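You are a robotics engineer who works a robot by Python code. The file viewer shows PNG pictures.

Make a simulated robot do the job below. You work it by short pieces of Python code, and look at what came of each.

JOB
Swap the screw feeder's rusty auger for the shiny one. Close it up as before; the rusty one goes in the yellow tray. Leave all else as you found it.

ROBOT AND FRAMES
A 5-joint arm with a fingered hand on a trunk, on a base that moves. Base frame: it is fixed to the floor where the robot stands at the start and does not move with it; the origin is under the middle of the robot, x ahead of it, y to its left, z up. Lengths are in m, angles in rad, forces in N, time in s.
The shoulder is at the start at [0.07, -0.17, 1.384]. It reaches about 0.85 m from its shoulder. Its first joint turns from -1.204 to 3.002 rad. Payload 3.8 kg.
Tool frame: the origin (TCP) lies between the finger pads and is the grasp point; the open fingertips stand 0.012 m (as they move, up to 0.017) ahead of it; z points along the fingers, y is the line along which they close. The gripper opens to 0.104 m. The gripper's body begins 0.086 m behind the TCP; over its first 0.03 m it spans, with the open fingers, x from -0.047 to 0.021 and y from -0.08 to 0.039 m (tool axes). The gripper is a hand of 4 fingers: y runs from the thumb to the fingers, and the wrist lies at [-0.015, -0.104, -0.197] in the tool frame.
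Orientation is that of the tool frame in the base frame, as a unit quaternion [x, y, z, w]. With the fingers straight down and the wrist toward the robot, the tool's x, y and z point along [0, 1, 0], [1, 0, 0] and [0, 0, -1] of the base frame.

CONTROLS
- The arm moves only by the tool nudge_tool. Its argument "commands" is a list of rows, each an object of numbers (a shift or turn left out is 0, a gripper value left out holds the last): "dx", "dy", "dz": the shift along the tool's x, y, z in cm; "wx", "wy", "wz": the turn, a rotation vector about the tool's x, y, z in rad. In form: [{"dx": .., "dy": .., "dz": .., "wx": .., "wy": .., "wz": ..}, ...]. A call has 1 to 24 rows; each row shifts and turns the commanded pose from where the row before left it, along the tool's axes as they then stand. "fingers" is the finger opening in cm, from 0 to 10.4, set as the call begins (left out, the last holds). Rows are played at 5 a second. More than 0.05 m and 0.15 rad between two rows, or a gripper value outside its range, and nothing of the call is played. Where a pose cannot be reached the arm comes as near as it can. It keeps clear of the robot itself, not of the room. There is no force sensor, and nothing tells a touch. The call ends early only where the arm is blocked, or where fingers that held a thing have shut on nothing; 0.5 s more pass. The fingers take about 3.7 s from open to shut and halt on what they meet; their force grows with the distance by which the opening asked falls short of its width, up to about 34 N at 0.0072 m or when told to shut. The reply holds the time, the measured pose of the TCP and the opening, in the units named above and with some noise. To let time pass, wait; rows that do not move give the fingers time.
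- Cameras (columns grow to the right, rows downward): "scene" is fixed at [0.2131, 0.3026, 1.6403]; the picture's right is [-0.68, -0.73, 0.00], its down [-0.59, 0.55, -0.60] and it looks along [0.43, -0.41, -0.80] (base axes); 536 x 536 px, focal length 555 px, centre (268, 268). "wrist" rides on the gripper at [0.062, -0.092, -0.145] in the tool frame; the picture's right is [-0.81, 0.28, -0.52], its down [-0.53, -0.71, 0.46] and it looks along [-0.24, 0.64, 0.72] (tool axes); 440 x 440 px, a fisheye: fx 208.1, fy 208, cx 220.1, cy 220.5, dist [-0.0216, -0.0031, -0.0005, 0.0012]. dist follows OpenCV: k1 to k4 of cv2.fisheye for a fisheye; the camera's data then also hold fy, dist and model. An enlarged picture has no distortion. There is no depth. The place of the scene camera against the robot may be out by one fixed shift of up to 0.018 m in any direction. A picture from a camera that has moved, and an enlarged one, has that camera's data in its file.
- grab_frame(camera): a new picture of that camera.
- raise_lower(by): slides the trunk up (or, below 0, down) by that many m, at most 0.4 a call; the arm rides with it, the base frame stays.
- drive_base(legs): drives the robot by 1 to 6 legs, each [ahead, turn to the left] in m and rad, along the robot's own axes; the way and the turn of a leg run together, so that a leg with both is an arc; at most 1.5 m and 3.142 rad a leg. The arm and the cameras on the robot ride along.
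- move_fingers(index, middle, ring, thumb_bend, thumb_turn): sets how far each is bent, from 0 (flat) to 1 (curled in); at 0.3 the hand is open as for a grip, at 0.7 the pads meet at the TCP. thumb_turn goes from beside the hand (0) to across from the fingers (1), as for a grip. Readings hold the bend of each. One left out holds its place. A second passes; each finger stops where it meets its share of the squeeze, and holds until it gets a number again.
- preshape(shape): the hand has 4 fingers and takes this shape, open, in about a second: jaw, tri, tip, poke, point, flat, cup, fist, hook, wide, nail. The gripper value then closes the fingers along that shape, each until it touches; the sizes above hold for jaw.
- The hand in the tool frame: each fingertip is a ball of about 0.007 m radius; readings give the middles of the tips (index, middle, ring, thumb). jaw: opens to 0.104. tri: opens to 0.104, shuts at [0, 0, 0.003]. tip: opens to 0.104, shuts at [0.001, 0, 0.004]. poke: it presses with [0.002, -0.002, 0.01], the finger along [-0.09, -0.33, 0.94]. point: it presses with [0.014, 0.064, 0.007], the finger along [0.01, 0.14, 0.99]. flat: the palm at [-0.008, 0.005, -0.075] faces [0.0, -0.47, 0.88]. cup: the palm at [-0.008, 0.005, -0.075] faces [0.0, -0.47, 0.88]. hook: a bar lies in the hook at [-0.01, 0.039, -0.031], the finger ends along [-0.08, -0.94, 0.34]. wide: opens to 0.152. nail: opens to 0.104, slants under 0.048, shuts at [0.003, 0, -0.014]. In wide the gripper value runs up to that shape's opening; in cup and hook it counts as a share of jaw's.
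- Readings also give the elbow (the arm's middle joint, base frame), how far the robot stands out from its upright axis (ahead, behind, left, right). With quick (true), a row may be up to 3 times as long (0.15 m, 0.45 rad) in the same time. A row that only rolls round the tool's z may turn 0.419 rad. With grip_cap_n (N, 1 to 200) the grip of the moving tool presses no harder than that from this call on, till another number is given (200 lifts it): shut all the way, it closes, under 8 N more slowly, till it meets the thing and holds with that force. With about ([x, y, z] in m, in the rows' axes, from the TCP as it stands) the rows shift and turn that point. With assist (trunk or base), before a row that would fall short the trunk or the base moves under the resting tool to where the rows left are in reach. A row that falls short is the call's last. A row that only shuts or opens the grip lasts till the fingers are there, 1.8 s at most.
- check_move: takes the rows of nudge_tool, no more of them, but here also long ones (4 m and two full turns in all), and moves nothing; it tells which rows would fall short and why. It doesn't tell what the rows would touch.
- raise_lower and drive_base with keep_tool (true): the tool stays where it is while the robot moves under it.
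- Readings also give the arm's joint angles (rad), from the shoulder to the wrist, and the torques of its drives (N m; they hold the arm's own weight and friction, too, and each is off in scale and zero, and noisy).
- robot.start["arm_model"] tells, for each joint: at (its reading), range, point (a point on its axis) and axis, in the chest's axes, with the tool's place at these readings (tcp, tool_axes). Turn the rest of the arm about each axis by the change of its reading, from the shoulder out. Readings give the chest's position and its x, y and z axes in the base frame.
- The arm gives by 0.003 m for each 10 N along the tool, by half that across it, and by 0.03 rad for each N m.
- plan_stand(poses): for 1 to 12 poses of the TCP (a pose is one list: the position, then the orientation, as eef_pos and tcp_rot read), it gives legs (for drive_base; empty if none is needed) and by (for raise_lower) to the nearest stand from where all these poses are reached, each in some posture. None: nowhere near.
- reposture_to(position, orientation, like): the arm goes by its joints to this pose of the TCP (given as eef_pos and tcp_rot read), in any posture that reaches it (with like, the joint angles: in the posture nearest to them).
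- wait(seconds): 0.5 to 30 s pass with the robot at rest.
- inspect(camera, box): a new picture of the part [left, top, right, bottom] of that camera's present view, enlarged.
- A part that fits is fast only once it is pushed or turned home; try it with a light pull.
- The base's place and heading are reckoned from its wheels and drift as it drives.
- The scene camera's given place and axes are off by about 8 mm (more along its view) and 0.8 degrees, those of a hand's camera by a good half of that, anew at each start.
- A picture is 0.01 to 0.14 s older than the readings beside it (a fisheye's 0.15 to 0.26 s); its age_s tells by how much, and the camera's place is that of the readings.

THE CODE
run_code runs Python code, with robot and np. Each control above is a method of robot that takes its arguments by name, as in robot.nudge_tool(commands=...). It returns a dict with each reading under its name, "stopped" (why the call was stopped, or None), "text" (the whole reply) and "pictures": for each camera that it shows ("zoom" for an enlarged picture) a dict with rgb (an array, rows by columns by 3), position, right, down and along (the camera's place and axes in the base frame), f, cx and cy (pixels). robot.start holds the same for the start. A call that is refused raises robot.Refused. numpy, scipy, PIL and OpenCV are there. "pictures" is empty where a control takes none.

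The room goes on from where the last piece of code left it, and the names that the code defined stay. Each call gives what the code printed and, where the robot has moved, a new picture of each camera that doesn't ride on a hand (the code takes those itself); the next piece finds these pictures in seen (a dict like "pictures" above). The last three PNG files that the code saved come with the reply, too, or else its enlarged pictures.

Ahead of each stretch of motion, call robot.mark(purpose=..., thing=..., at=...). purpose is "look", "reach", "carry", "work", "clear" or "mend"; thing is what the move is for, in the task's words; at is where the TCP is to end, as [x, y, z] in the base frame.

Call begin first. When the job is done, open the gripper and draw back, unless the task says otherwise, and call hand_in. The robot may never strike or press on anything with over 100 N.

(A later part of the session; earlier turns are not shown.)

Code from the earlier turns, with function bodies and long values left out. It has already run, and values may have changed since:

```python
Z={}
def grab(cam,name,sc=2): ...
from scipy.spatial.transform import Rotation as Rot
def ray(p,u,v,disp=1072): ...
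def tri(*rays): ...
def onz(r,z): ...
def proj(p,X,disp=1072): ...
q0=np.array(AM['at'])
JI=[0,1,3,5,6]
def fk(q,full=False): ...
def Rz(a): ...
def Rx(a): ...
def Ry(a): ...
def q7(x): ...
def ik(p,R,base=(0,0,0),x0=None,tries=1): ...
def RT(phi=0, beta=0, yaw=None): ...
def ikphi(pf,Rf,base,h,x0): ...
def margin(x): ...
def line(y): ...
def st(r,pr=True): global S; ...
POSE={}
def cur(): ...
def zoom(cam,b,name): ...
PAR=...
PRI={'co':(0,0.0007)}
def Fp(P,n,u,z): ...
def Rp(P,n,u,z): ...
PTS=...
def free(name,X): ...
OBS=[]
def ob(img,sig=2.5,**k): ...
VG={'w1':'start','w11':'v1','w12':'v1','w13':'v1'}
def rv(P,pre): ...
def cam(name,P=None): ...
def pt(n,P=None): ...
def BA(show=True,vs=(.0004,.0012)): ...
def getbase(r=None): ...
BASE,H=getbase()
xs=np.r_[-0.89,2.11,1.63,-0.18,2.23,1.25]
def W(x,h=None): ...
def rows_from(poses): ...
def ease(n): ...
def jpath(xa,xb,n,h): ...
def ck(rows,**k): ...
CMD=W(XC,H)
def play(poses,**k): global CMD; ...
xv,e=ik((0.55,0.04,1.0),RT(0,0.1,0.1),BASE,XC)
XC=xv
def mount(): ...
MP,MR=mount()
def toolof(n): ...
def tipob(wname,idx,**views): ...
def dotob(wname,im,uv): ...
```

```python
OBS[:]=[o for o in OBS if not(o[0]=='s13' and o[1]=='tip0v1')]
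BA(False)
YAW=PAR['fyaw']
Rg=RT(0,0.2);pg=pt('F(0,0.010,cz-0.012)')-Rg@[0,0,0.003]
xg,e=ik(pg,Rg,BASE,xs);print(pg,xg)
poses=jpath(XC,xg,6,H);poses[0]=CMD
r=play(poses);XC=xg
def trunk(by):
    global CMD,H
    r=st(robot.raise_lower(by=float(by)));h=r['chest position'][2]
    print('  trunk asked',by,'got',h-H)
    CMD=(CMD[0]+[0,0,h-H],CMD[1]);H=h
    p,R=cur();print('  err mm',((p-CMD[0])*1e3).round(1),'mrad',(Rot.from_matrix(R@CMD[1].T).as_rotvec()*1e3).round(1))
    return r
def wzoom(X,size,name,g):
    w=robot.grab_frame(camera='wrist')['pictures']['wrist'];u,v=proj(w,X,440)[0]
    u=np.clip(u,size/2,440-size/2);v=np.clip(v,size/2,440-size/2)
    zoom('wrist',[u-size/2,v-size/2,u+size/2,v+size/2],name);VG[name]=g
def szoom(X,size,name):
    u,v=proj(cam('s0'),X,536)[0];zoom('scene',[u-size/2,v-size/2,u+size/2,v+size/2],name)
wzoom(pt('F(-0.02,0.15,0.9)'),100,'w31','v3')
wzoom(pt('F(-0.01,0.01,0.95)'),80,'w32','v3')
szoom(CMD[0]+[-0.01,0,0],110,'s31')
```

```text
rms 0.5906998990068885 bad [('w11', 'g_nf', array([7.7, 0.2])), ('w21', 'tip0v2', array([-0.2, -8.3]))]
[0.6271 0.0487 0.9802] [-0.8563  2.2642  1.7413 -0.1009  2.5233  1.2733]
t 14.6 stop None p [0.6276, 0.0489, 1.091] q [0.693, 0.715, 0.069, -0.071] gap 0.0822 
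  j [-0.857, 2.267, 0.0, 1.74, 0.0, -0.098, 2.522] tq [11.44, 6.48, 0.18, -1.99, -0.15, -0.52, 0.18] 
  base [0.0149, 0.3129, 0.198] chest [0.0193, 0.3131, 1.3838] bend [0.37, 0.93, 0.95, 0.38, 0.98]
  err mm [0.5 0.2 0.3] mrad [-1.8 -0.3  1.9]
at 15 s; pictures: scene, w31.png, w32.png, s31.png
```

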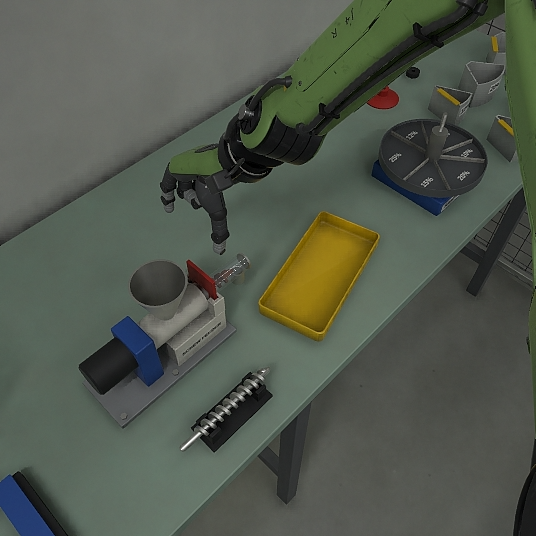

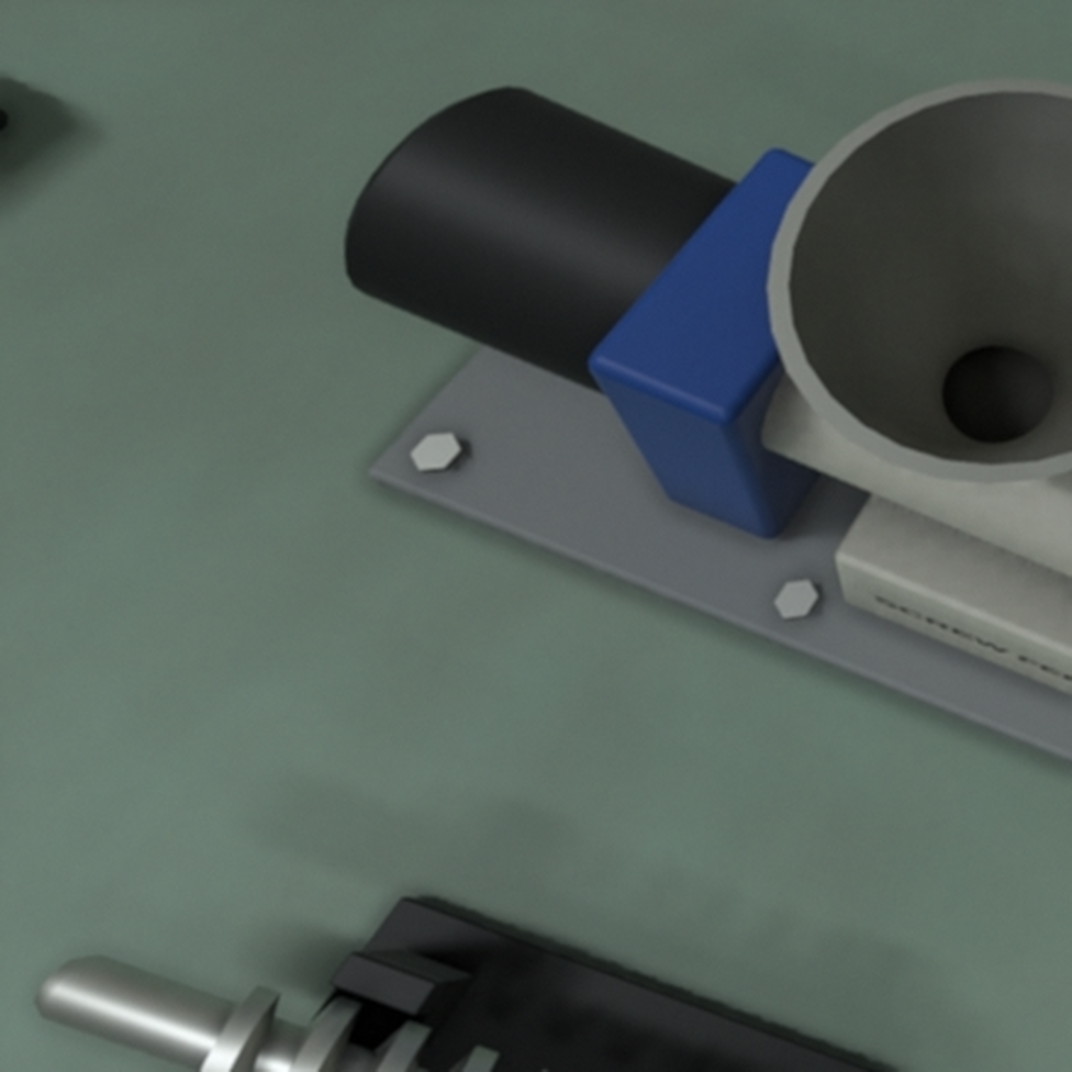

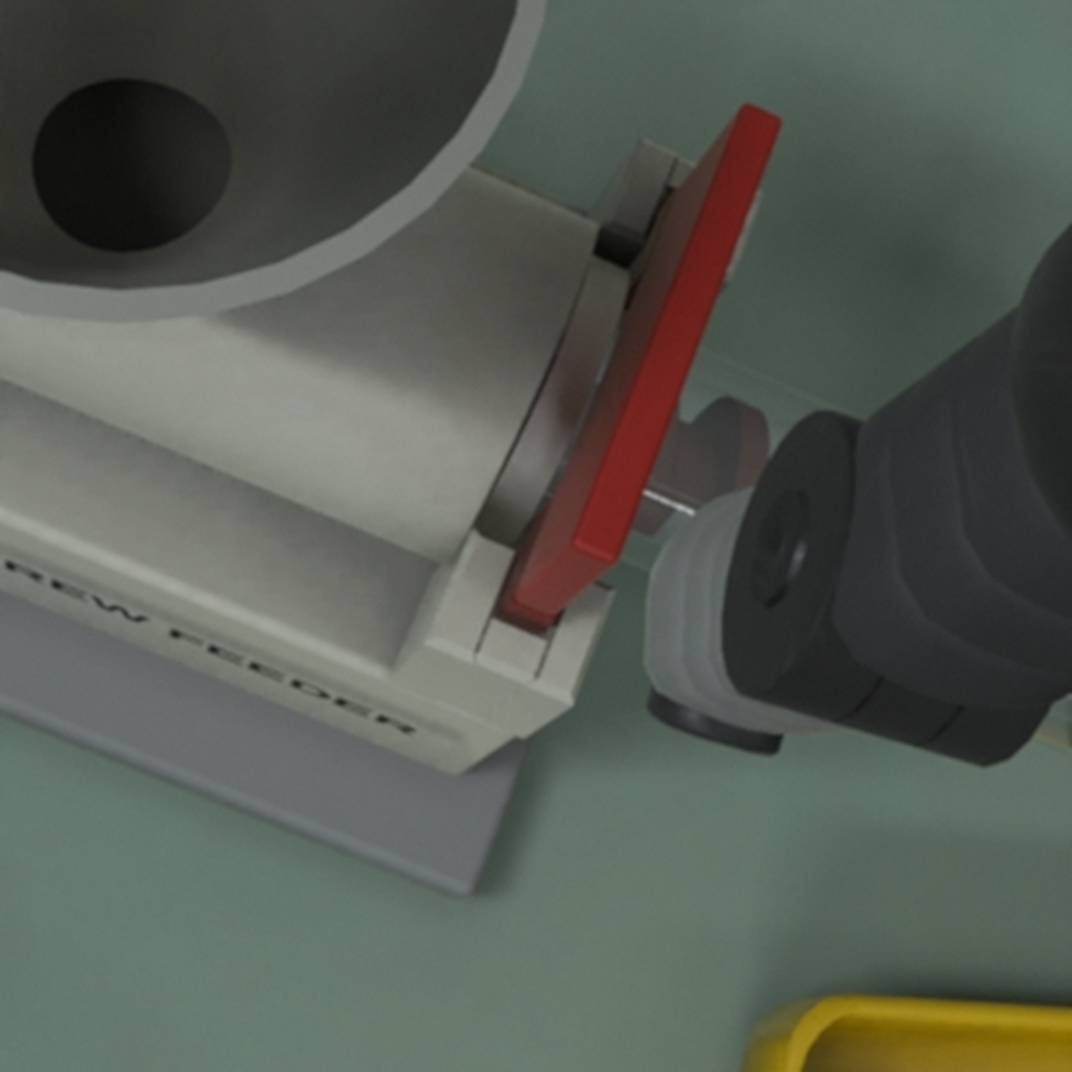

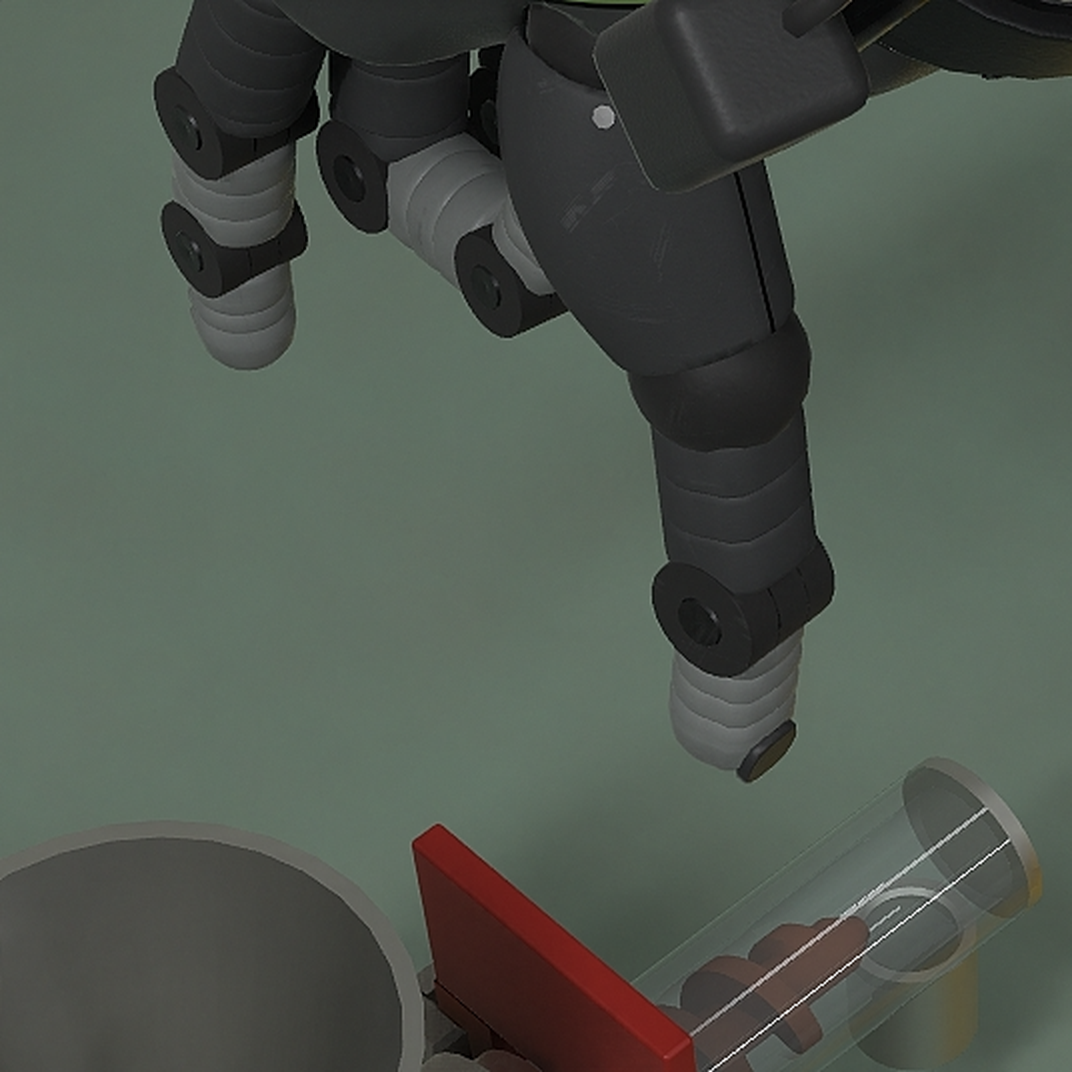

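```python
ob('w31',1.5,bolt1=(436,452),bolt2=(796,599));ob('w31',3,pl_nb=(370,471),g_nb=(591,361),g_nf=(724,418),g_fb=(775,150),g_nf0=(769,536),k=(839,557),rp_fb=(404,897),r8=(353,953))
ob('w32',2,c_nb=(577,546),c_nf=(612,560),c_fb=(746,103),c_ff=(781,119),o_nob=(429,644),o_nof=(572,704),o_nib=(473,530),o_nif=(615,588),o_fob=(641,139),o_nof0=(523,739));ob('w32',3,pl_nf=(468,888))
tipob('w32',0,s31=(246,320));tipob('w32',3,s31=(729,711));OBS.append(('w32','tip3v3',np.array((763.,610)),8))
dotob('w32','s31',(603,117))
BA()
print(pt('F(0,0.010,cz-0.012)')-Rg@[0,0,0.003],CMD[0],toolof('w32')[0])
```

```text
rms 0.6425112496986746 bad [('w11', 'g_nf', array([6.7, 0. ])), ('w21', 'tip0v2', array([  0. , -11.7])), ('w24', 'tip3v2', array([-19.2,  21.7])), ('s31', 'tip0v3', array([5. , 8.7])), ('w32', 'tip3v3', array([ -2.9, -16.9]))]
fx=629.4(1.0) fy=38.9(0.6) fyaw=30.1(2.9) bn=39.9(0.3) bu1=210.8(0.8) bu2=111.9(0.4) bz=862.2(1.6) pn=48.7(0.4) pu0=-7.9(0.4) pu1=221.6(0.9) pz=857.0(1.7) gn=28.7(0.2) gu0=126.9(0.5) gu1=155.7(0.6) gz=964.0(1.3) gz0=860.8(1.7) kn=35.0(0.6) ku=100.4(0.5) kz=910.8(1.7) on=36.3(0.2) inn=21.9(0.2) ou=20.3(0.2) oz=946.1(1.3) oz0=912.4(1.4) cn=28.9(0.1) co=0.0(0.3) cu0=7.5(0.2) cu1=12.4(0.2) cz=987.5(1.2) rx=480.8(0.8) ry=125.9(0.7) ryaw=33.0(2.9) ro=16.9(0.1) ri=12.0(0.2) ru0=36.6(0.2) ru1=54.1(0.2) rz=882.6(1.5) rpn=24.9(0.2) rpu=60.2(0.3) rpz=854.3(1.6) sp0=-3.0(2.3) sr0=-3.6(2.5) wp0=-0.3(0.5) wr0=2.2(2.5) d0=-4.9(1.9) sp1=10.1(2.3) sr1=-2.4(2.9) wp1=-3.8(0.6) wr1=6.0(2.2) d1=-1.7(2.9) sp2=4.5(2.4) sr2=-10.4(2.8) wp2=-2.7(1.2) wr2=-1.1(2.2) d2=-1.0(4.8) guard_0=689.6(2.8) guard_1=396.0(2.8) guard_2=848.5(3.3) dot0=-3.8(0.7) dot1=-9.3(0.8) dot2=-9.1(1.6)
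[0.6291 0.0483 0.9784] [0.6271 0.0487 1.0907] [0.6273 0.0496 1.0917]
at 15 s; pictures: none, as the robot has not moved
```

```python
r=trunk(-0.112)
wzoom(pt('F(-0.02,0.15,0.9)'),110,'w41','v4')
wzoom(pt('F(-0.01,0.01,0.965)'),120,'w42','v4')
szoom(CMD[0]+[-0.01,0,0],110,'s41')
print(r['fingertips'])
```

```text
t 16.4 stop None p [0.6275, 0.0488, 0.9792] q [0.694, 0.713, 0.069, -0.071] gap 0.0822 
  j [-0.857, 2.267, 0.0, 1.74, 0.0, -0.101, 2.525] tq [10.82, 5.48, 0.18, -2.08, -0.06, -0.6, 0.1] 
  base [0.0149, 0.3129, 0.198] chest [0.0195, 0.3135, 1.2738] bend [0.37, 0.93, 0.95, 0.38, 0.98]
  trunk asked -0.112 got -0.10999999999999988
  err mm [ 0.4  0.1 -1.5] mrad [-1.6  0.1 -2.3]
[[-0.0001, 0.0491, 0.004], [-0.0084, -0.0026, -0.0477], [-0.0254, -0.0066, -0.0552], [0.0005, -0.0503, 0.0023]]
at 16 s; pictures: scene, w41.png, w42.png, s41.png
```

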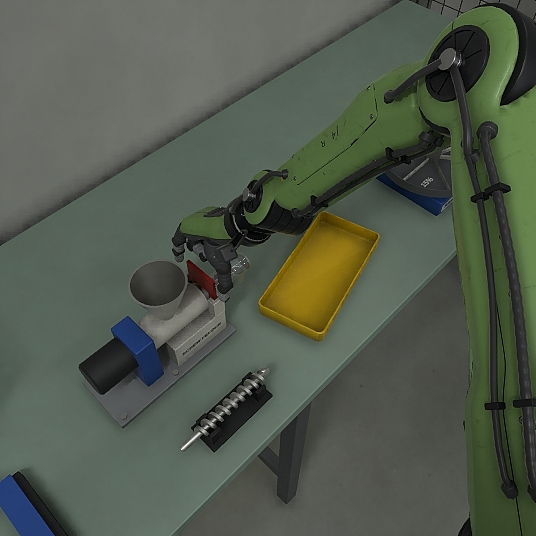

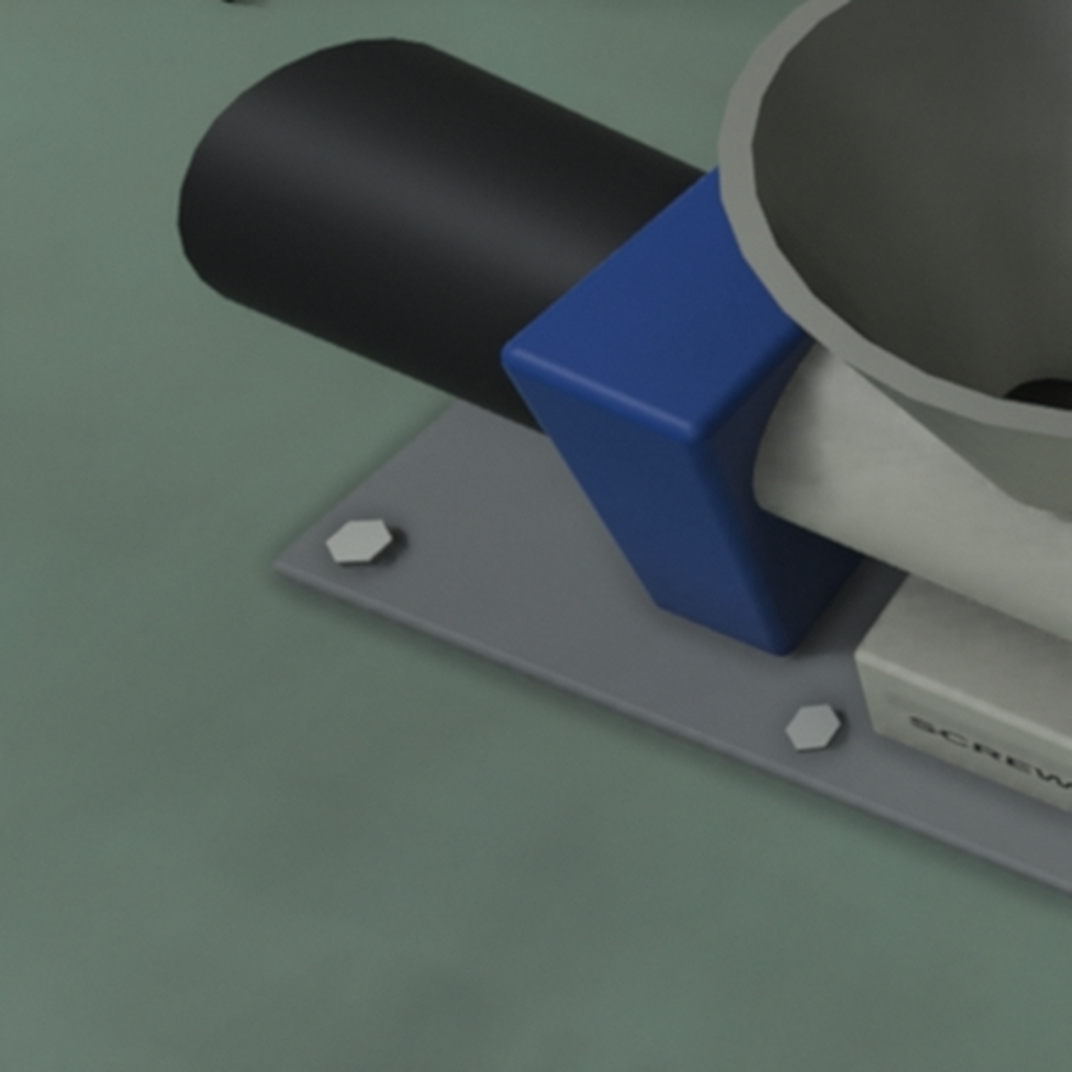

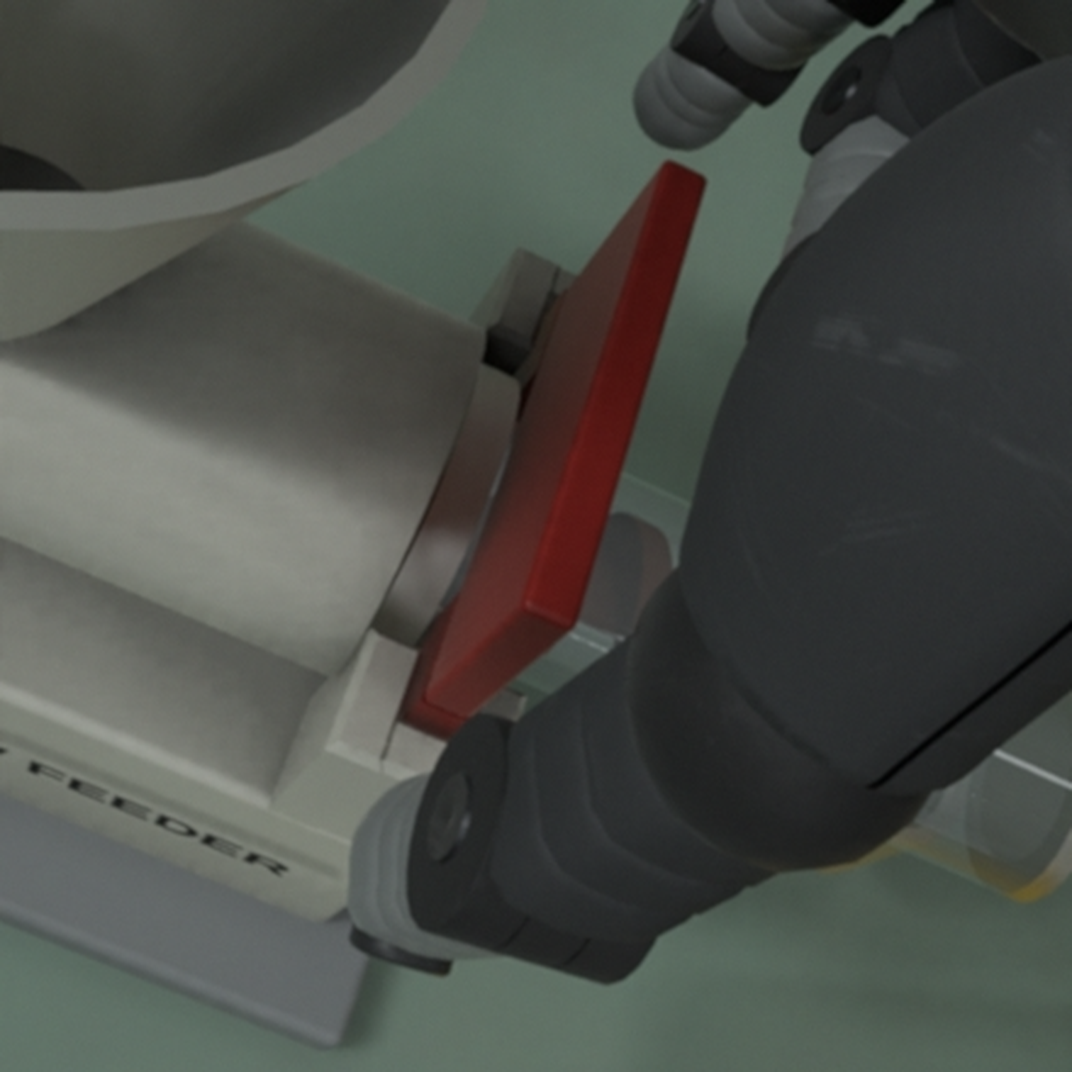

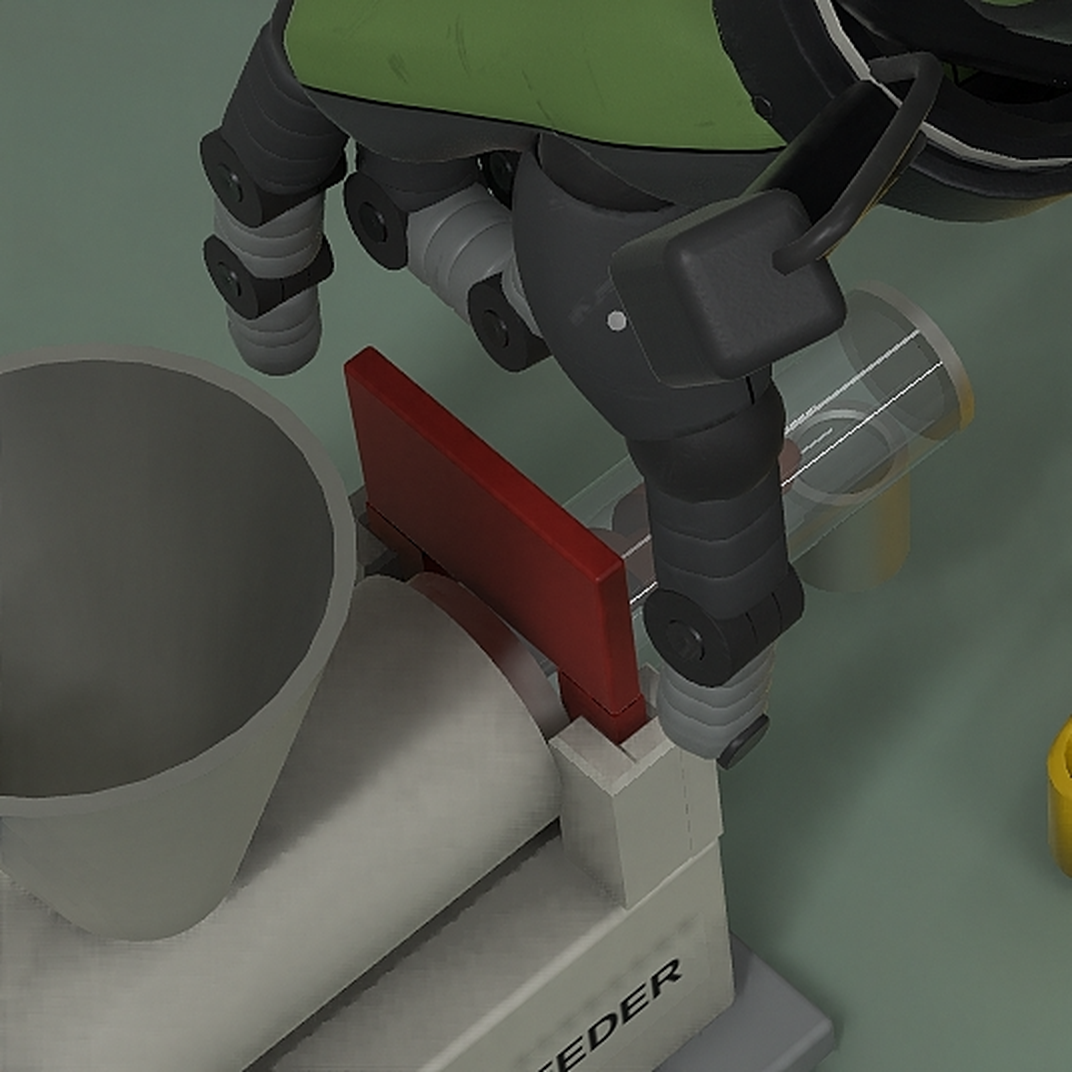

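```python
ob('w41',1.5,bolt1=(359,541),bolt2=(813,727));ob('w41',3,pl_nb=(275,567),g_nb=(503,353),g_nf=(693,436),g_nf0=(783,654),k=(858,654))
ob('w42',2,c_nb=(526,604),c_nf=(571,626),c_fb=(667,160),c_ff=(706,179),o_nob=(327,748),o_nib=(372,628),o_fob=(520,249));ob('w42',3,pl_nf=(335,1039))
tipob('w42',0,s41=(276,331),w42=(682,101));tipob('w42',3,s41=(712,706),w42=(440,868))
dotob('w42','s41',(617,321))
BA()
def inF(X): 
    d=np.array(X)-[PAR['fx'],PAR['fy'],0];return Rz(-PAR['fyaw'])@d
def T2(a,ua,b,ub,pr=True):
    X,e=tri(ray(cam(a),*ua),ray(cam(b),*ub))
    if pr: print(X,'F',(inF(X)*1e3).round(1),e)
    return X
T2('s41',(276,331),'w42',(682,101));T2('s41',(712,706),'w42',(440,868))
p,R=toolof('w42');print(p,[inF(p+R@t) for t in S['fingertips']],S['trunk travel left (down, up)'])
print(rv(PAR,'v4p'),rv(PAR,'v4r'))
print(robot.check_move(commands=[dict(dx=0)])['text'],CMD[0]+np.array(S['fingertips'])@CMD[1].T)
```

```text
rms 0.6713200088095446 bad [('w11', 'g_nf', array([6.9, 0.1])), ('w21', 'tip0v2', array([  2. , -10.8])), ('w24', 'tip3v2', array([-18.2,  36.8])), ('s31', 'tip0v3', array([3.7, 8.2]))]
fx=627.8(0.9) fy=39.9(0.5) fyaw=30.4(2.6) bn=39.5(0.3) bu1=208.7(0.8) bu2=110.8(0.5) bz=865.0(1.5) pn=48.4(0.4) pu0=-7.8(0.3) pu1=219.3(0.9) pz=860.1(1.6) gn=28.4(0.2) gu0=125.6(0.5) gu1=154.1(0.6) gz=965.8(1.2) gz0=863.7(1.6) kn=34.7(0.5) ku=99.4(0.5) kz=913.3(1.5) on=35.8(0.2) inn=21.6(0.2) ou=20.0(0.2) oz=948.0(1.2) oz0=914.6(1.3) cn=28.6(0.1) co=0.2(0.3) cu0=7.3(0.2) cu1=12.2(0.2) cz=988.9(1.1) rx=480.7(0.7) ry=125.9(0.6) ryaw=33.9(2.7) ro=16.7(0.1) ri=11.8(0.2) ru0=36.2(0.2) ru1=53.5(0.2) rz=885.3(1.4) rpn=24.6(0.2) rpu=59.5(0.3) rpz=857.3(1.5) sp0=-0.8(2.1) sr0=-1.7(2.2) wp0=-0.3(0.4) wr0=2.1(2.5) d0=-4.0(1.8) sp1=6.2(2.0) sr1=-2.7(2.7) wp1=-3.9(0.6) wr1=5.7(2.0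) d1=1.3(2.9) sp2=-0.5(2.3) sr2=-8.7(2.6) wp2=-1.3(0.9) wr2=0.3(2.1) d2=1.1(4.8) guard_0=687.4(2.8) guard_1=393.4(2.7) guard_2=851.3(3.2) dot0=-3.3(0.6) dot1=-8.1(0.7) dot2=-6.4(1.6)
[0.6789 0.051  0.974 ] F [ 51.4   9.6 974. ] [0.0, 0.0]
[0.578  0.0481 0.9755] F [-49.5   9.7 975.5] [0.0003, 0.0003]
[0.626  0.0497 0.9805] [array([0.0475, 0.0105, 0.9766]), array([-0.0042, -0.0078,  1.0257]), array([-0.0082, -0.0259,  1.0297]), array([-0.0519,  0.0108,  0.9784])] [-0.724, 0.216]
[ 0.0018 -0.0002 -0.001 ] [ 0.0004 -0.0017 -0.0007]
every row is in reach
fingertips at the last pose, as now bent (base frame): [[0.676, 0.051, 0.975], [0.625, 0.03, 1.023], [0.621, 0.013, 1.028], [0.577, 0.048, 0.976]] [[0.6762 0.0508 0.9767]
 [0.625  0.0309 1.0257]
 [0.6216 0.0127 1.0297]
 [0.5768 0.0482 0.9785]]
at 16 s; pictures: scene
```

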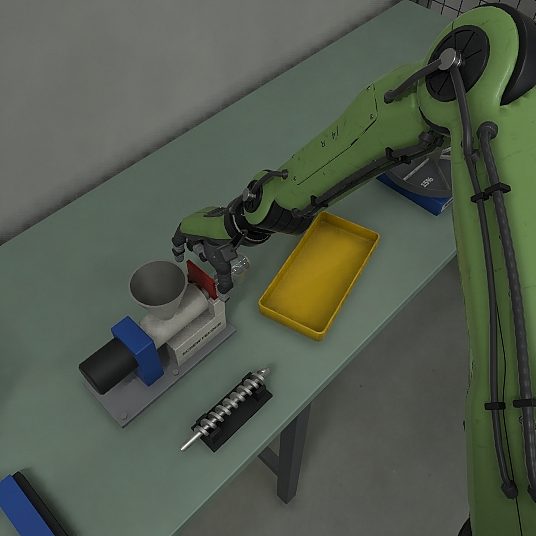

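```python
CMD=(CMD[0]+[0,0,-0.002],CMD[1]);H=1.2718
def trunk(by):
    global CMD,H
    by=round(float(by),4)
    r=st(robot.raise_lower(by=by));H+=by
    CMD=(CMD[0]+[0,0,by],CMD[1])
    p,R=cur();print('  H',round(H,4),r['trunk travel left (down, up)'],'err mm',((p-CMD[0])*1e3).round(1),'mrad',(Rot.from_matrix(R@CMD[1].T).as_rotvec()*1e3).round(1))
    if r['stopped']: print(r['text'])
    return r
def grip(cm,cap=None,n=1):
    k={} if cap is None else dict(grip_cap_n=cap)
    r=st(robot.nudge_tool(commands=[dict(dx=0)]*n,fingers=cm,**k));print('  tips',r['fingertips'])
    p,R=cur();print('  err mm',((p-CMD[0])*1e3).round(1),'mrad',(Rot.from_matrix(R@CMD[1].T).as_rotvec()*1e3).round(1))
    return r
r=grip(0,20)
print(r['text'])
CLIP_GRIP=(CMD[0].copy(),CMD[1].copy(),H,XC.copy())
wzoom(pt('F(-0.01,0.01,0.965)'),120,'w52','v5')
szoom(CMD[0]+[-0.01,0,0],110,'s51');print(toolof('w52')[0])
```

```text
t 18.9 stop None p [0.6275, 0.0485, 0.9788] q [0.694, 0.713, 0.069, -0.071] gap 0.0493 
  j [-0.857, 2.265, 0.0, 1.742, 0.0, -0.103, 2.524] tq [10.99, 5.99, 0.24, -1.58, -0.14, -0.22, 0.08] 
  base [0.0149, 0.3129, 0.198] chest [0.0199, 0.3132, 1.2738] bend [0.5, 1.0, 1.0, 0.51, 1.0]
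  tips [[0.0001, 0.0323, 0.0037], [-0.0096, -0.0036, -0.0581], [-0.0254, -0.0058, -0.064], [0.0002, -0.0342, 0.0031]]
  err mm [ 0.4 -0.2  0.1] mrad [-1.6  0.1 -2.3]
time_s: 18.9
eef_pos: [0.6275, 0.0485, 0.9788]
tcp_rot: [0.694, 0.713, 0.069, -0.071]
finger_gap: 0.0493
shape: tip
bend: [0.5, 1.0, 1.0, 0.51, 1.0]
fingertips: [[0.0001, 0.0323, 0.0037], [-0.0096, -0.0036, -0.0581], [-0.0254, -0.0058, -0.064], [0.0002, -0.0342, 0.0031]]
joint angles: [-0.857, 2.265, 0.0, 1.742, 0.0, -0.103, 2.524]
joint torques: [10.99, 5.99, 0.24, -1.58, -0.14, -0.22, 0.08]
elbow: [0.356, -0.0612, 1.3931]
joints allow a turn about the tool's z of: [0.0, 0.0]
trunk travel left (down, up): [-0.724, 0.216]
robot x, y, heading: [0.0149, 0.3129, 0.198]
stands out: [0.597, 0.272, 0.309, 0.501]
chest position: [0.0199, 0.3132, 1.2738]
chest axes: [[0.98, 0.1992, -0.0002], [-0.1992, 0.98, 0.0003], [0.0002, -0.0002, 1.0]]
[0.6259 0.0494 0.9801]
at 19 s; pictures: scene, w52.png, s51.png
```

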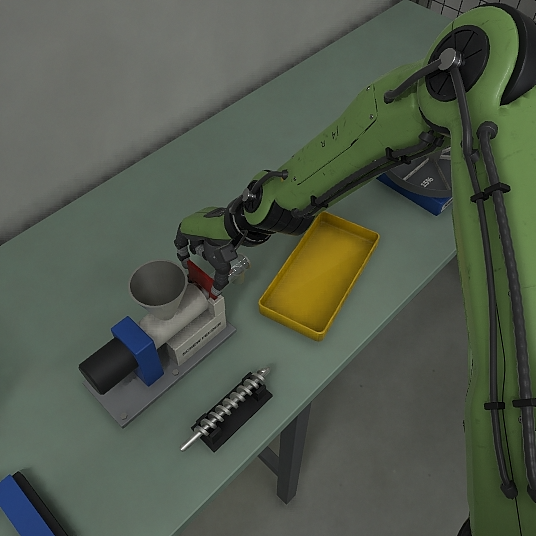

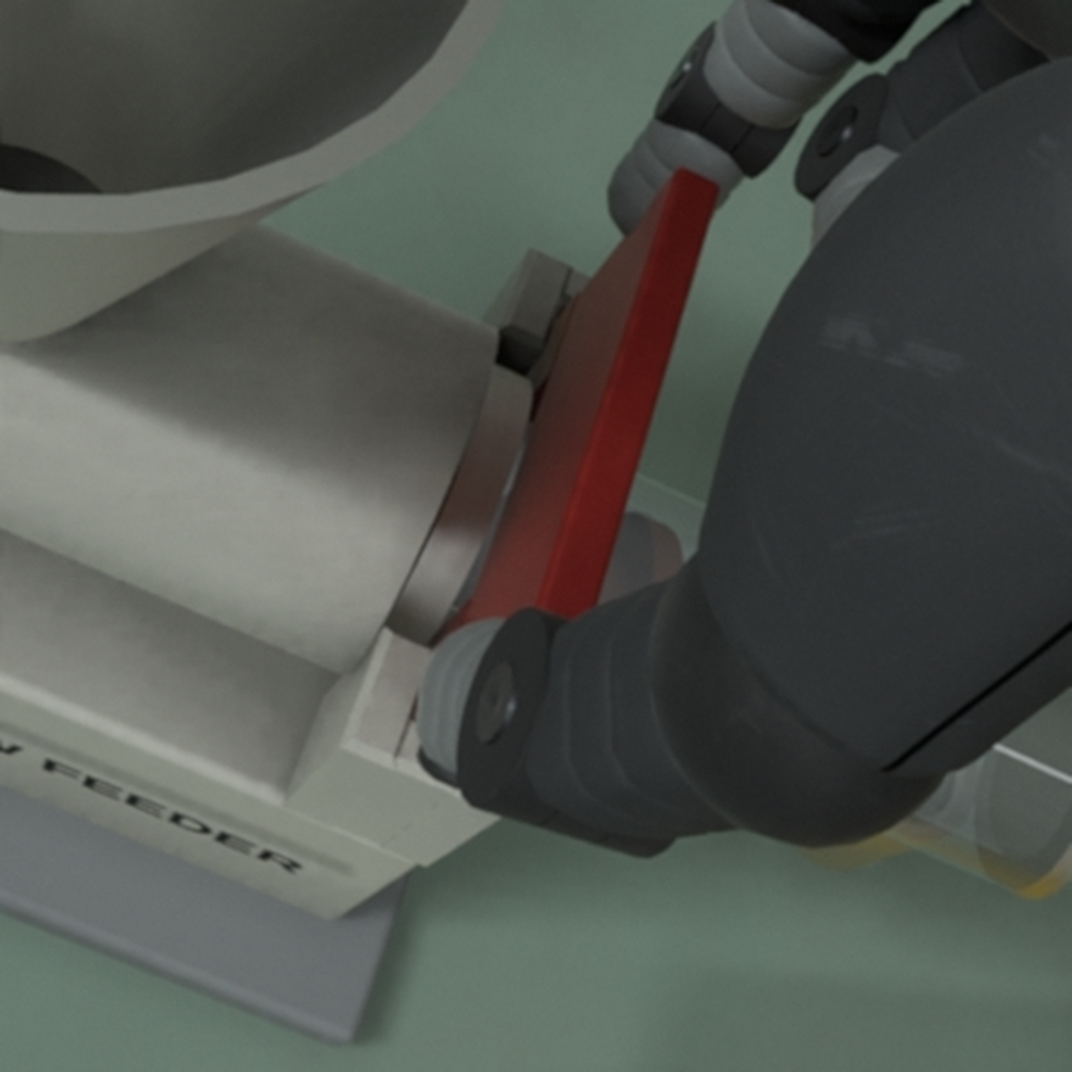

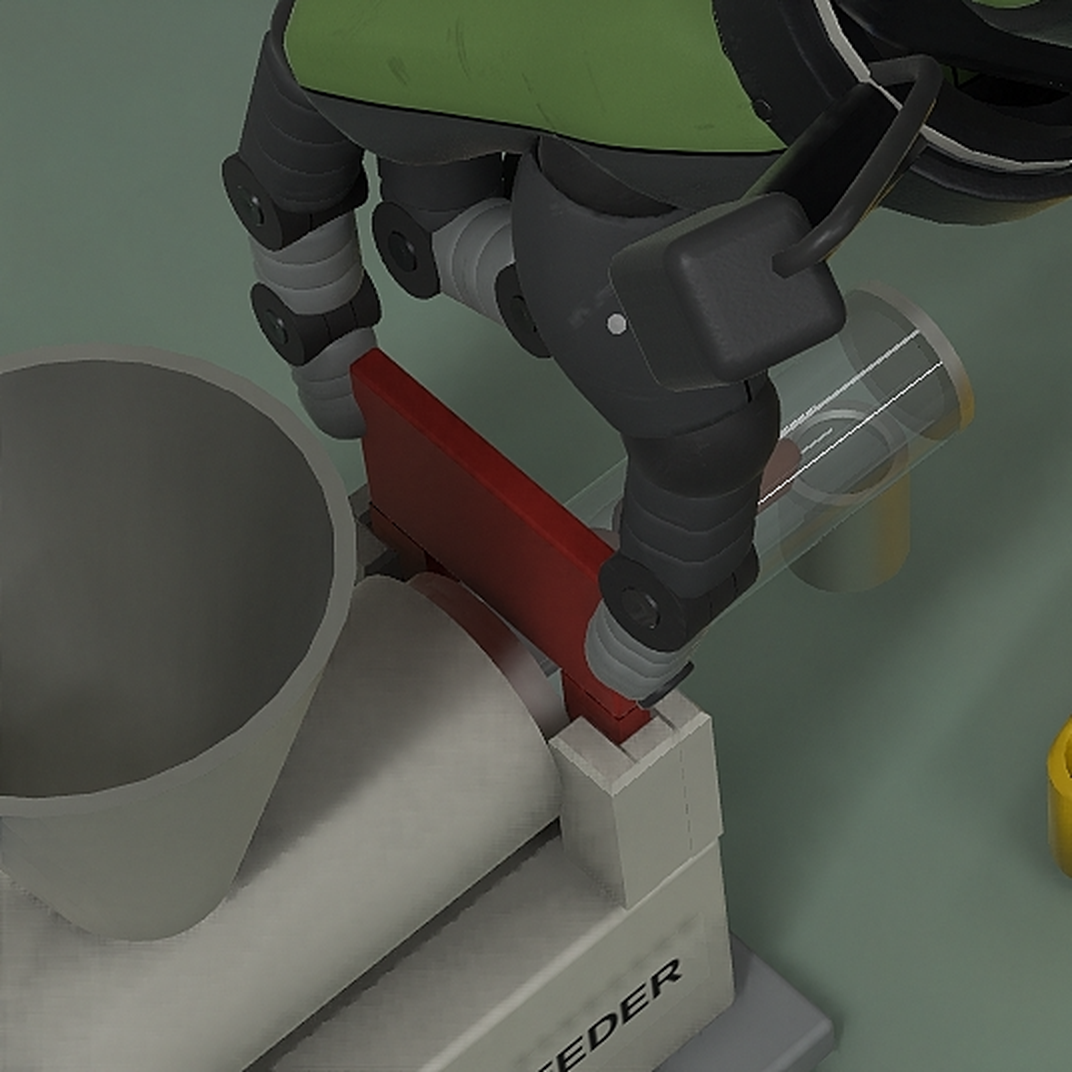

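```python
VC={'v1':W(np.r_[q0[JI],1.3838]),'v2':W(xv,1.3838),'v3':W(xg,1.3838),'v4':W(xg,1.2718),'v5':W(xg,1.2718)}
_wz=wzoom
def wzoom(X,size,name,g):
    _wz(X,size,name,g);VC[g]=(CMD[0].copy(),CMD[1].copy())
robot.mark(purpose='work',thing='red clip of the screw feeder',at=list(CMD[0]+[0,0,0.055]))
r=trunk(0.055);print(r['fingertips'])
wzoom(pt('F(-0.01,0.01,0.99)'),130,'w62','v6')
szoom(pt('F(0,0.01,0.99)'),100,'s61');print(toolof('w62')[0])
```

```text
t 20.1 stop None p [0.6267, 0.0476, 1.034] q [0.693, 0.714, 0.069, -0.072] gap 0.0494 
  j [-0.855, 2.264, 0.0, 1.745, 0.0, -0.105, 2.522] tq [11.67, 6.06, 0.39, -2.55, -0.1, -0.4, 0.19] 
  base [0.0149, 0.3129, 0.198] chest [0.0193, 0.3124, 1.3269] bend [0.5, 1.0, 1.0, 0.51, 1.0]
  H 1.3268 [-0.779, 0.161] err mm [-0.4 -1.1  0.3] mrad [-0.3  1.3  0.7]
[[0.0001, 0.0323, 0.0037], [-0.0089, -0.0018, -0.0584], [-0.0259, -0.0039, -0.066], [0.0002, -0.0342, 0.0031]]
[0.6267 0.0499 1.0328]
at 20 s; pictures: scene, w62.png, s61.png
```

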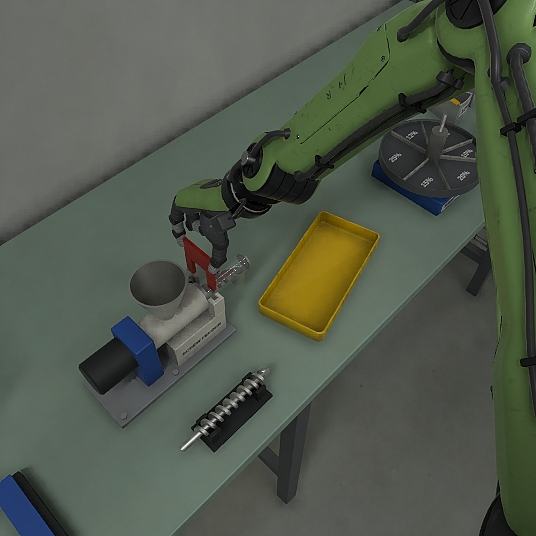

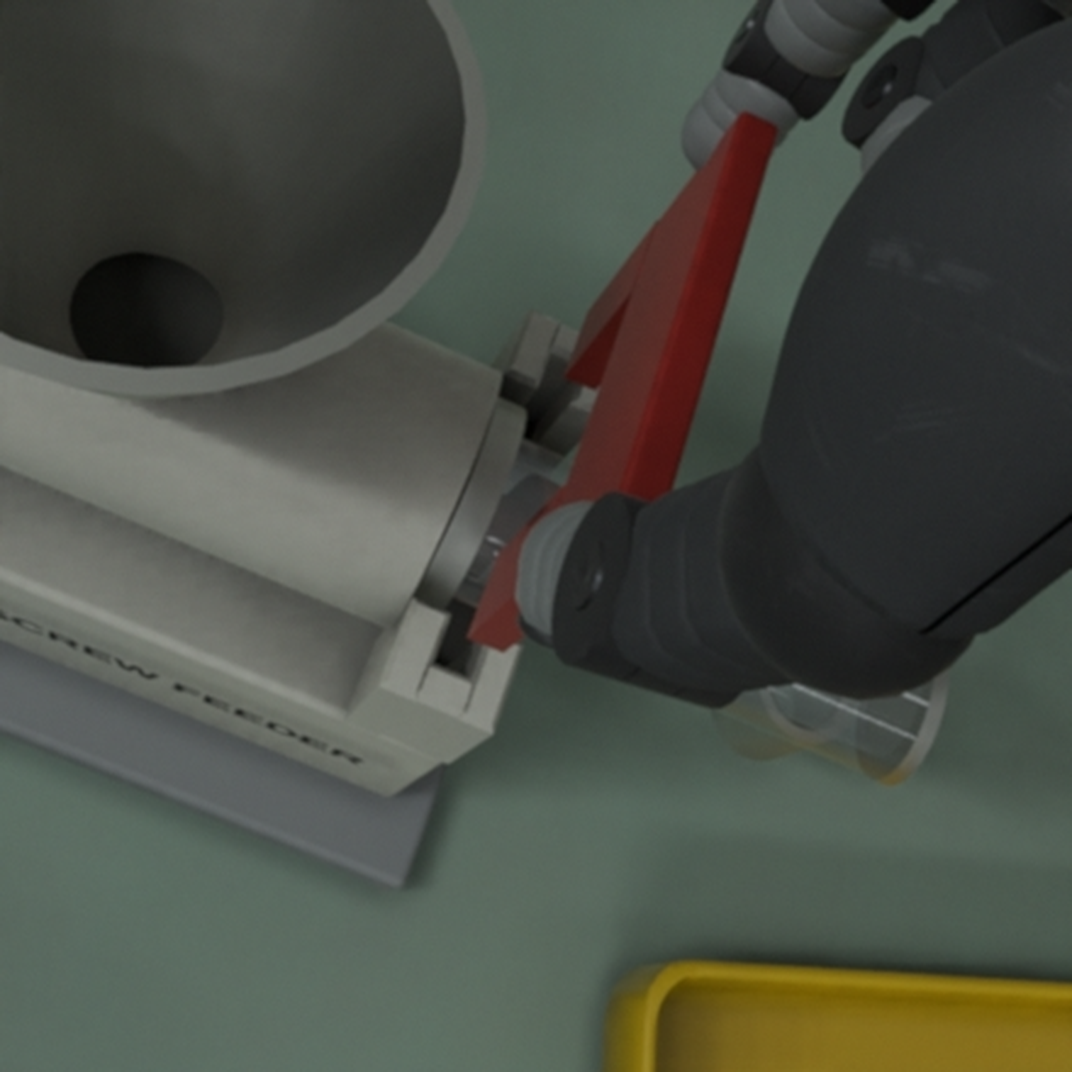

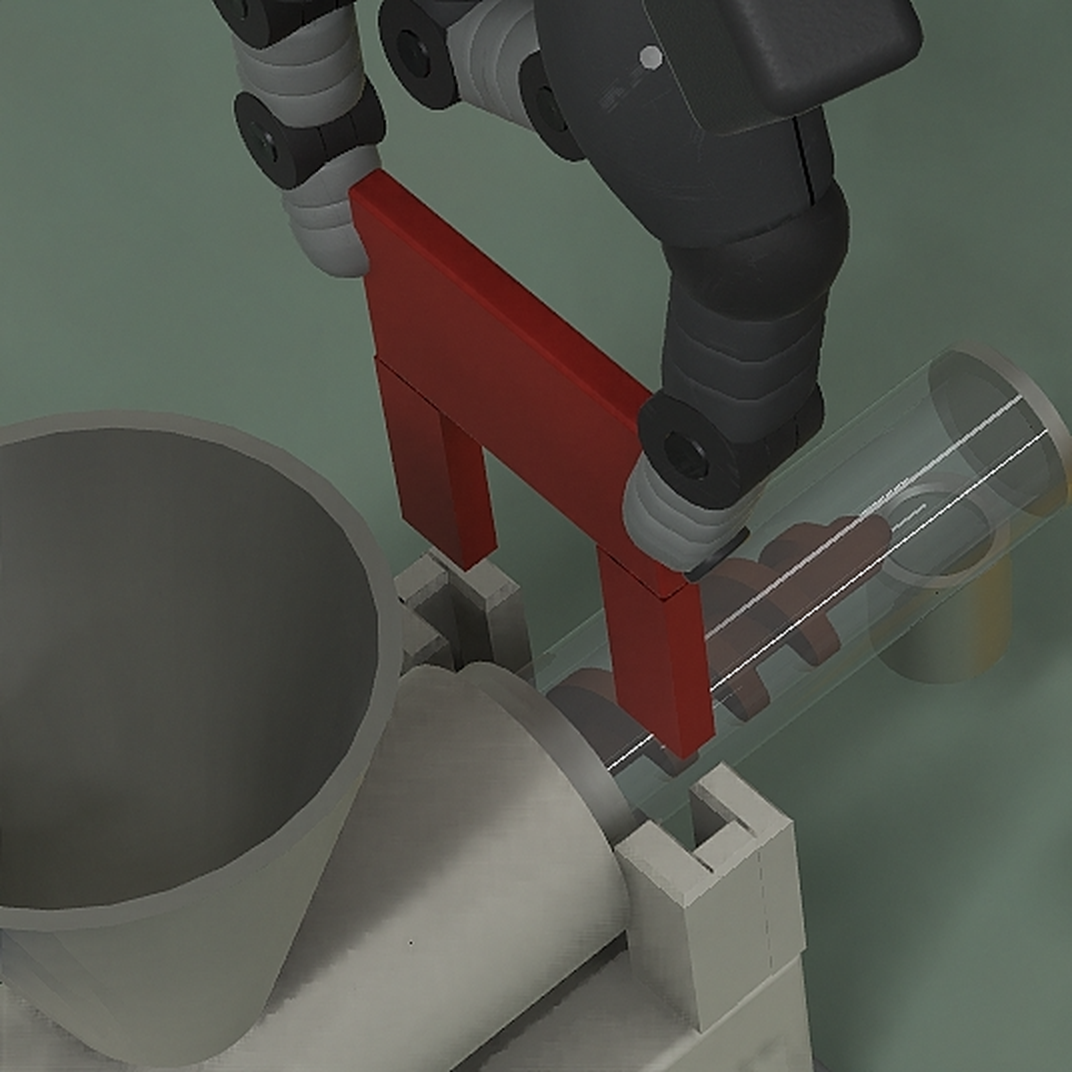

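```python
ZO={}
def usecmd(on=True):
    for n,g in VG.items():
        if g in VC:
            ZO.setdefault(n,dict(Z[n]))
            if on:
                p,R=VC[g];M=R@MR;Z[n]=dict(ZO[n],position=p+R@MP,right=M[:,0],down=M[:,1],along=M[:,2])
            else: Z[n]=dict(ZO[n])
    for wn in set(VG):
        g=VG[wn]
        if wn not in POSE: continue
        for idx in (0,3):
            if f'tip{idx}{g}' in PTS: tipob(wn,idx)
        if 'dot'+g in PTS: dotob(wn,'s0',(0,0));OBS.pop()
PAR['tz']=.853
PTS.update(pl_nb0='F(-pn,pu1,tz+0.0004)',pl_nf0='F(-pn,pu0,tz+0.0004)',rp_nf0='Q(-rpn,-rpu,tz+0.0002)',rp_nb0='Q(-rpn,rpu,tz+0.0002)')
ob('s11',4,pl_nb0=(277,995));ob('w11',3,pl_nb0=(208,686));ob('w12',4,pl_nf0=(660,968));ob('s13',4,pl_nf0=(403,408));ob('s2',3,rp_nf0=(800,828));ob('s3',3,rp_nb0=(790,943))
ob('s61',2.5,o_nob=(685,907),o_nof=(794,822),o_nib=(615,848),o_nif=(723,761),o_fif=(519,588))
ob('w62',2,o_nob=(383,692),o_nof=(494,734),o_nib=(414,598),o_fob=(532,311),o_nof0=(446,765));ob('w62',3,pl_nf=(403,882))
dotob('w62','s61',(651,56))
BA();usecmd();BA()
print('clip')
T2('s61',(683,759),'w62',(468,637));T2('s61',(715,734),'w62',(501,650));T2('s61',(467,571),'w62',(565,376));T2('s61',(497,548),'w62',(597,389));T2('s61',(348,191),'w62',(742,112));T2('s61',(380,168),'w62',(778,128))
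```

```text
rms 0.7026502633976429 bad [('w11', 'g_nf', array([ 7.2, -0. ])), ('w21', 'tip0v2', array([  2.8, -10.7])), ('w24', 'tip3v2', array([-18.4,  36.9])), ('s31', 'tip0v3', array([3.6, 8.6])), ('w12', 'pl_nf0', array([-10. ,  -0.5])), ('w62', 'o_nob', array([-3.1, -5.4]))]
fx=627.7(0.8) fy=39.9(0.5) fyaw=31.1(2.6) bn=39.5(0.3) bu1=208.5(0.7) bu2=110.7(0.4) bz=865.0(1.4) pn=48.3(0.3) pu0=-7.9(0.3) pu1=219.2(0.8) pz=860.0(1.5) gn=28.4(0.2) gu0=125.5(0.5) gu1=154.0(0.5) gz=965.7(1.1) gz0=863.6(1.5) kn=34.7(0.5) ku=99.4(0.4) kz=913.2(1.4) on=35.8(0.2) inn=21.5(0.1) ou=20.0(0.1) oz=947.7(1.1) oz0=914.3(1.2) cn=28.6(0.1) co=0.2(0.3) cu0=7.3(0.2) cu1=12.2(0.2) cz=988.7(1.0) rx=480.5(0.7) ry=125.8(0.6) ryaw=33.9(2.6) ro=16.7(0.1) ri=11.8(0.2) ru0=36.2(0.2) ru1=53.5(0.2) rz=885.4(1.3) rpn=24.6(0.1) rpu=59.6(0.2) rpz=857.3(1.4) sp0=-0.5(2.0) sr0=-2.4(2.1) wp0=-0.2(0.4) wr0=2.4(2.3) d0=-4.2(1.8) sp1=6.7(1.9) sr1=-2.3(2.5) wp1=-3.9(0.6) wr1=4.9(1.9) d1=1.3(2.8) sp2=-0.7(2.2) sr2=-9.0(2.4) wp2=-1.2(0.9) wr2=0.1(2.0) d2=0.3(4.7) guard_0=686.9(2.7) guard_1=393.0(2.7) guard_2=851.3(3.1) dot0=-3.3(0.6) dot1=-8.1(0.6) dot2=-6.4(1.4) tz=851.9(1.5)
rms 0.6977303280729601 bad [('w11', 'g_nf', array([7. , 0.2])), ('w21', 'tip0v2', array([  3.2, -10.6])), ('w24', 'tip3v2', array([-18.7,  37.6])), ('s13', 'dotv1', array([ 2.7, -0.5])), ('s31', 'tip0v3', array([4.4, 8.6])), ('w12', 'pl_nf0', array([-10.2,  -0.8])), ('w62', 'o_nob', array([-2.9, -5.5]))]
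fx=627.7(0.8) fy=39.1(0.4) fyaw=30.4(2.4) bn=39.6(0.3) bu1=208.7(0.7) bu2=110.8(0.4) bz=864.8(1.3) pn=48.4(0.3) pu0=-7.9(0.3) pu1=219.4(0.7) pz=859.8(1.4) gn=28.4(0.2) gu0=125.5(0.4) gu1=154.1(0.5) gz=965.6(1.0) gz0=863.3(1.3) kn=34.7(0.5) ku=99.4(0.4) kz=912.9(1.3) on=35.8(0.2) inn=21.5(0.1) ou=20.0(0.1) oz=947.5(1.0) oz0=914.1(1.1) cn=28.6(0.1) co=0.2(0.3) cu0=7.3(0.2) cu1=12.2(0.2) cz=988.6(0.9) rx=480.5(0.6) ry=125.2(0.5) ryaw=33.4(2.5) ro=16.7(0.1) ri=11.8(0.2) ru0=36.2(0.1) ru1=53.5(0.2) rz=885.3(1.2) rpn=24.7(0.1) rpu=59.6(0.2) rpz=857.1(1.3) sp0=-0.5(2.0) sr0=-1.8(2.1) wp0=-0.2(0.4) wr0=0.8(2.1) d0=-3.8(1.7) sp1=5.8(1.8) sr1=-2.0(2.4) wp1=-4.2(0.5) wr1=4.6(1.8) d1=0.7(2.8) sp2=-0.3(1.9) sr2=-9.2(2.3) wp2=-1.2(0.9) wr2=-0.6(2.0) d2=0.7(4.6) guard_0=687.0(2.6) guard_1=392.5(2.6) guard_2=851.1(3.1) dot0=-3.4(0.6) dot1=-8.4(0.6) dot2=-6.8(1.4) tz=851.7(1.4)
clip
[0.5975 0.0509 0.9698] F [-29.8  12.7 969.8] [0.0001, 0.0001]
[0.5975 0.0454 0.9702] F [-29.9   7.2 970.2] [0.0001, 0.0001]
[0.6429 0.052  0.9692] F [ 15.6  12.5 969.2] [0.0, 0.0]
[0.6442 0.0457 0.9673] F [ 16.8   6.1 967.3] [0.0001, 0.0001]
[0.6545 0.0524 1.0421] F [  27.3   12.5 1042.1] [0.0001, 0.0001]
[0.655  0.0468 1.0418] F [  27.5    6.9 1041.8] [0.0, 0.0]
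at 20 s; pictures: none, as the robot has not moved
```

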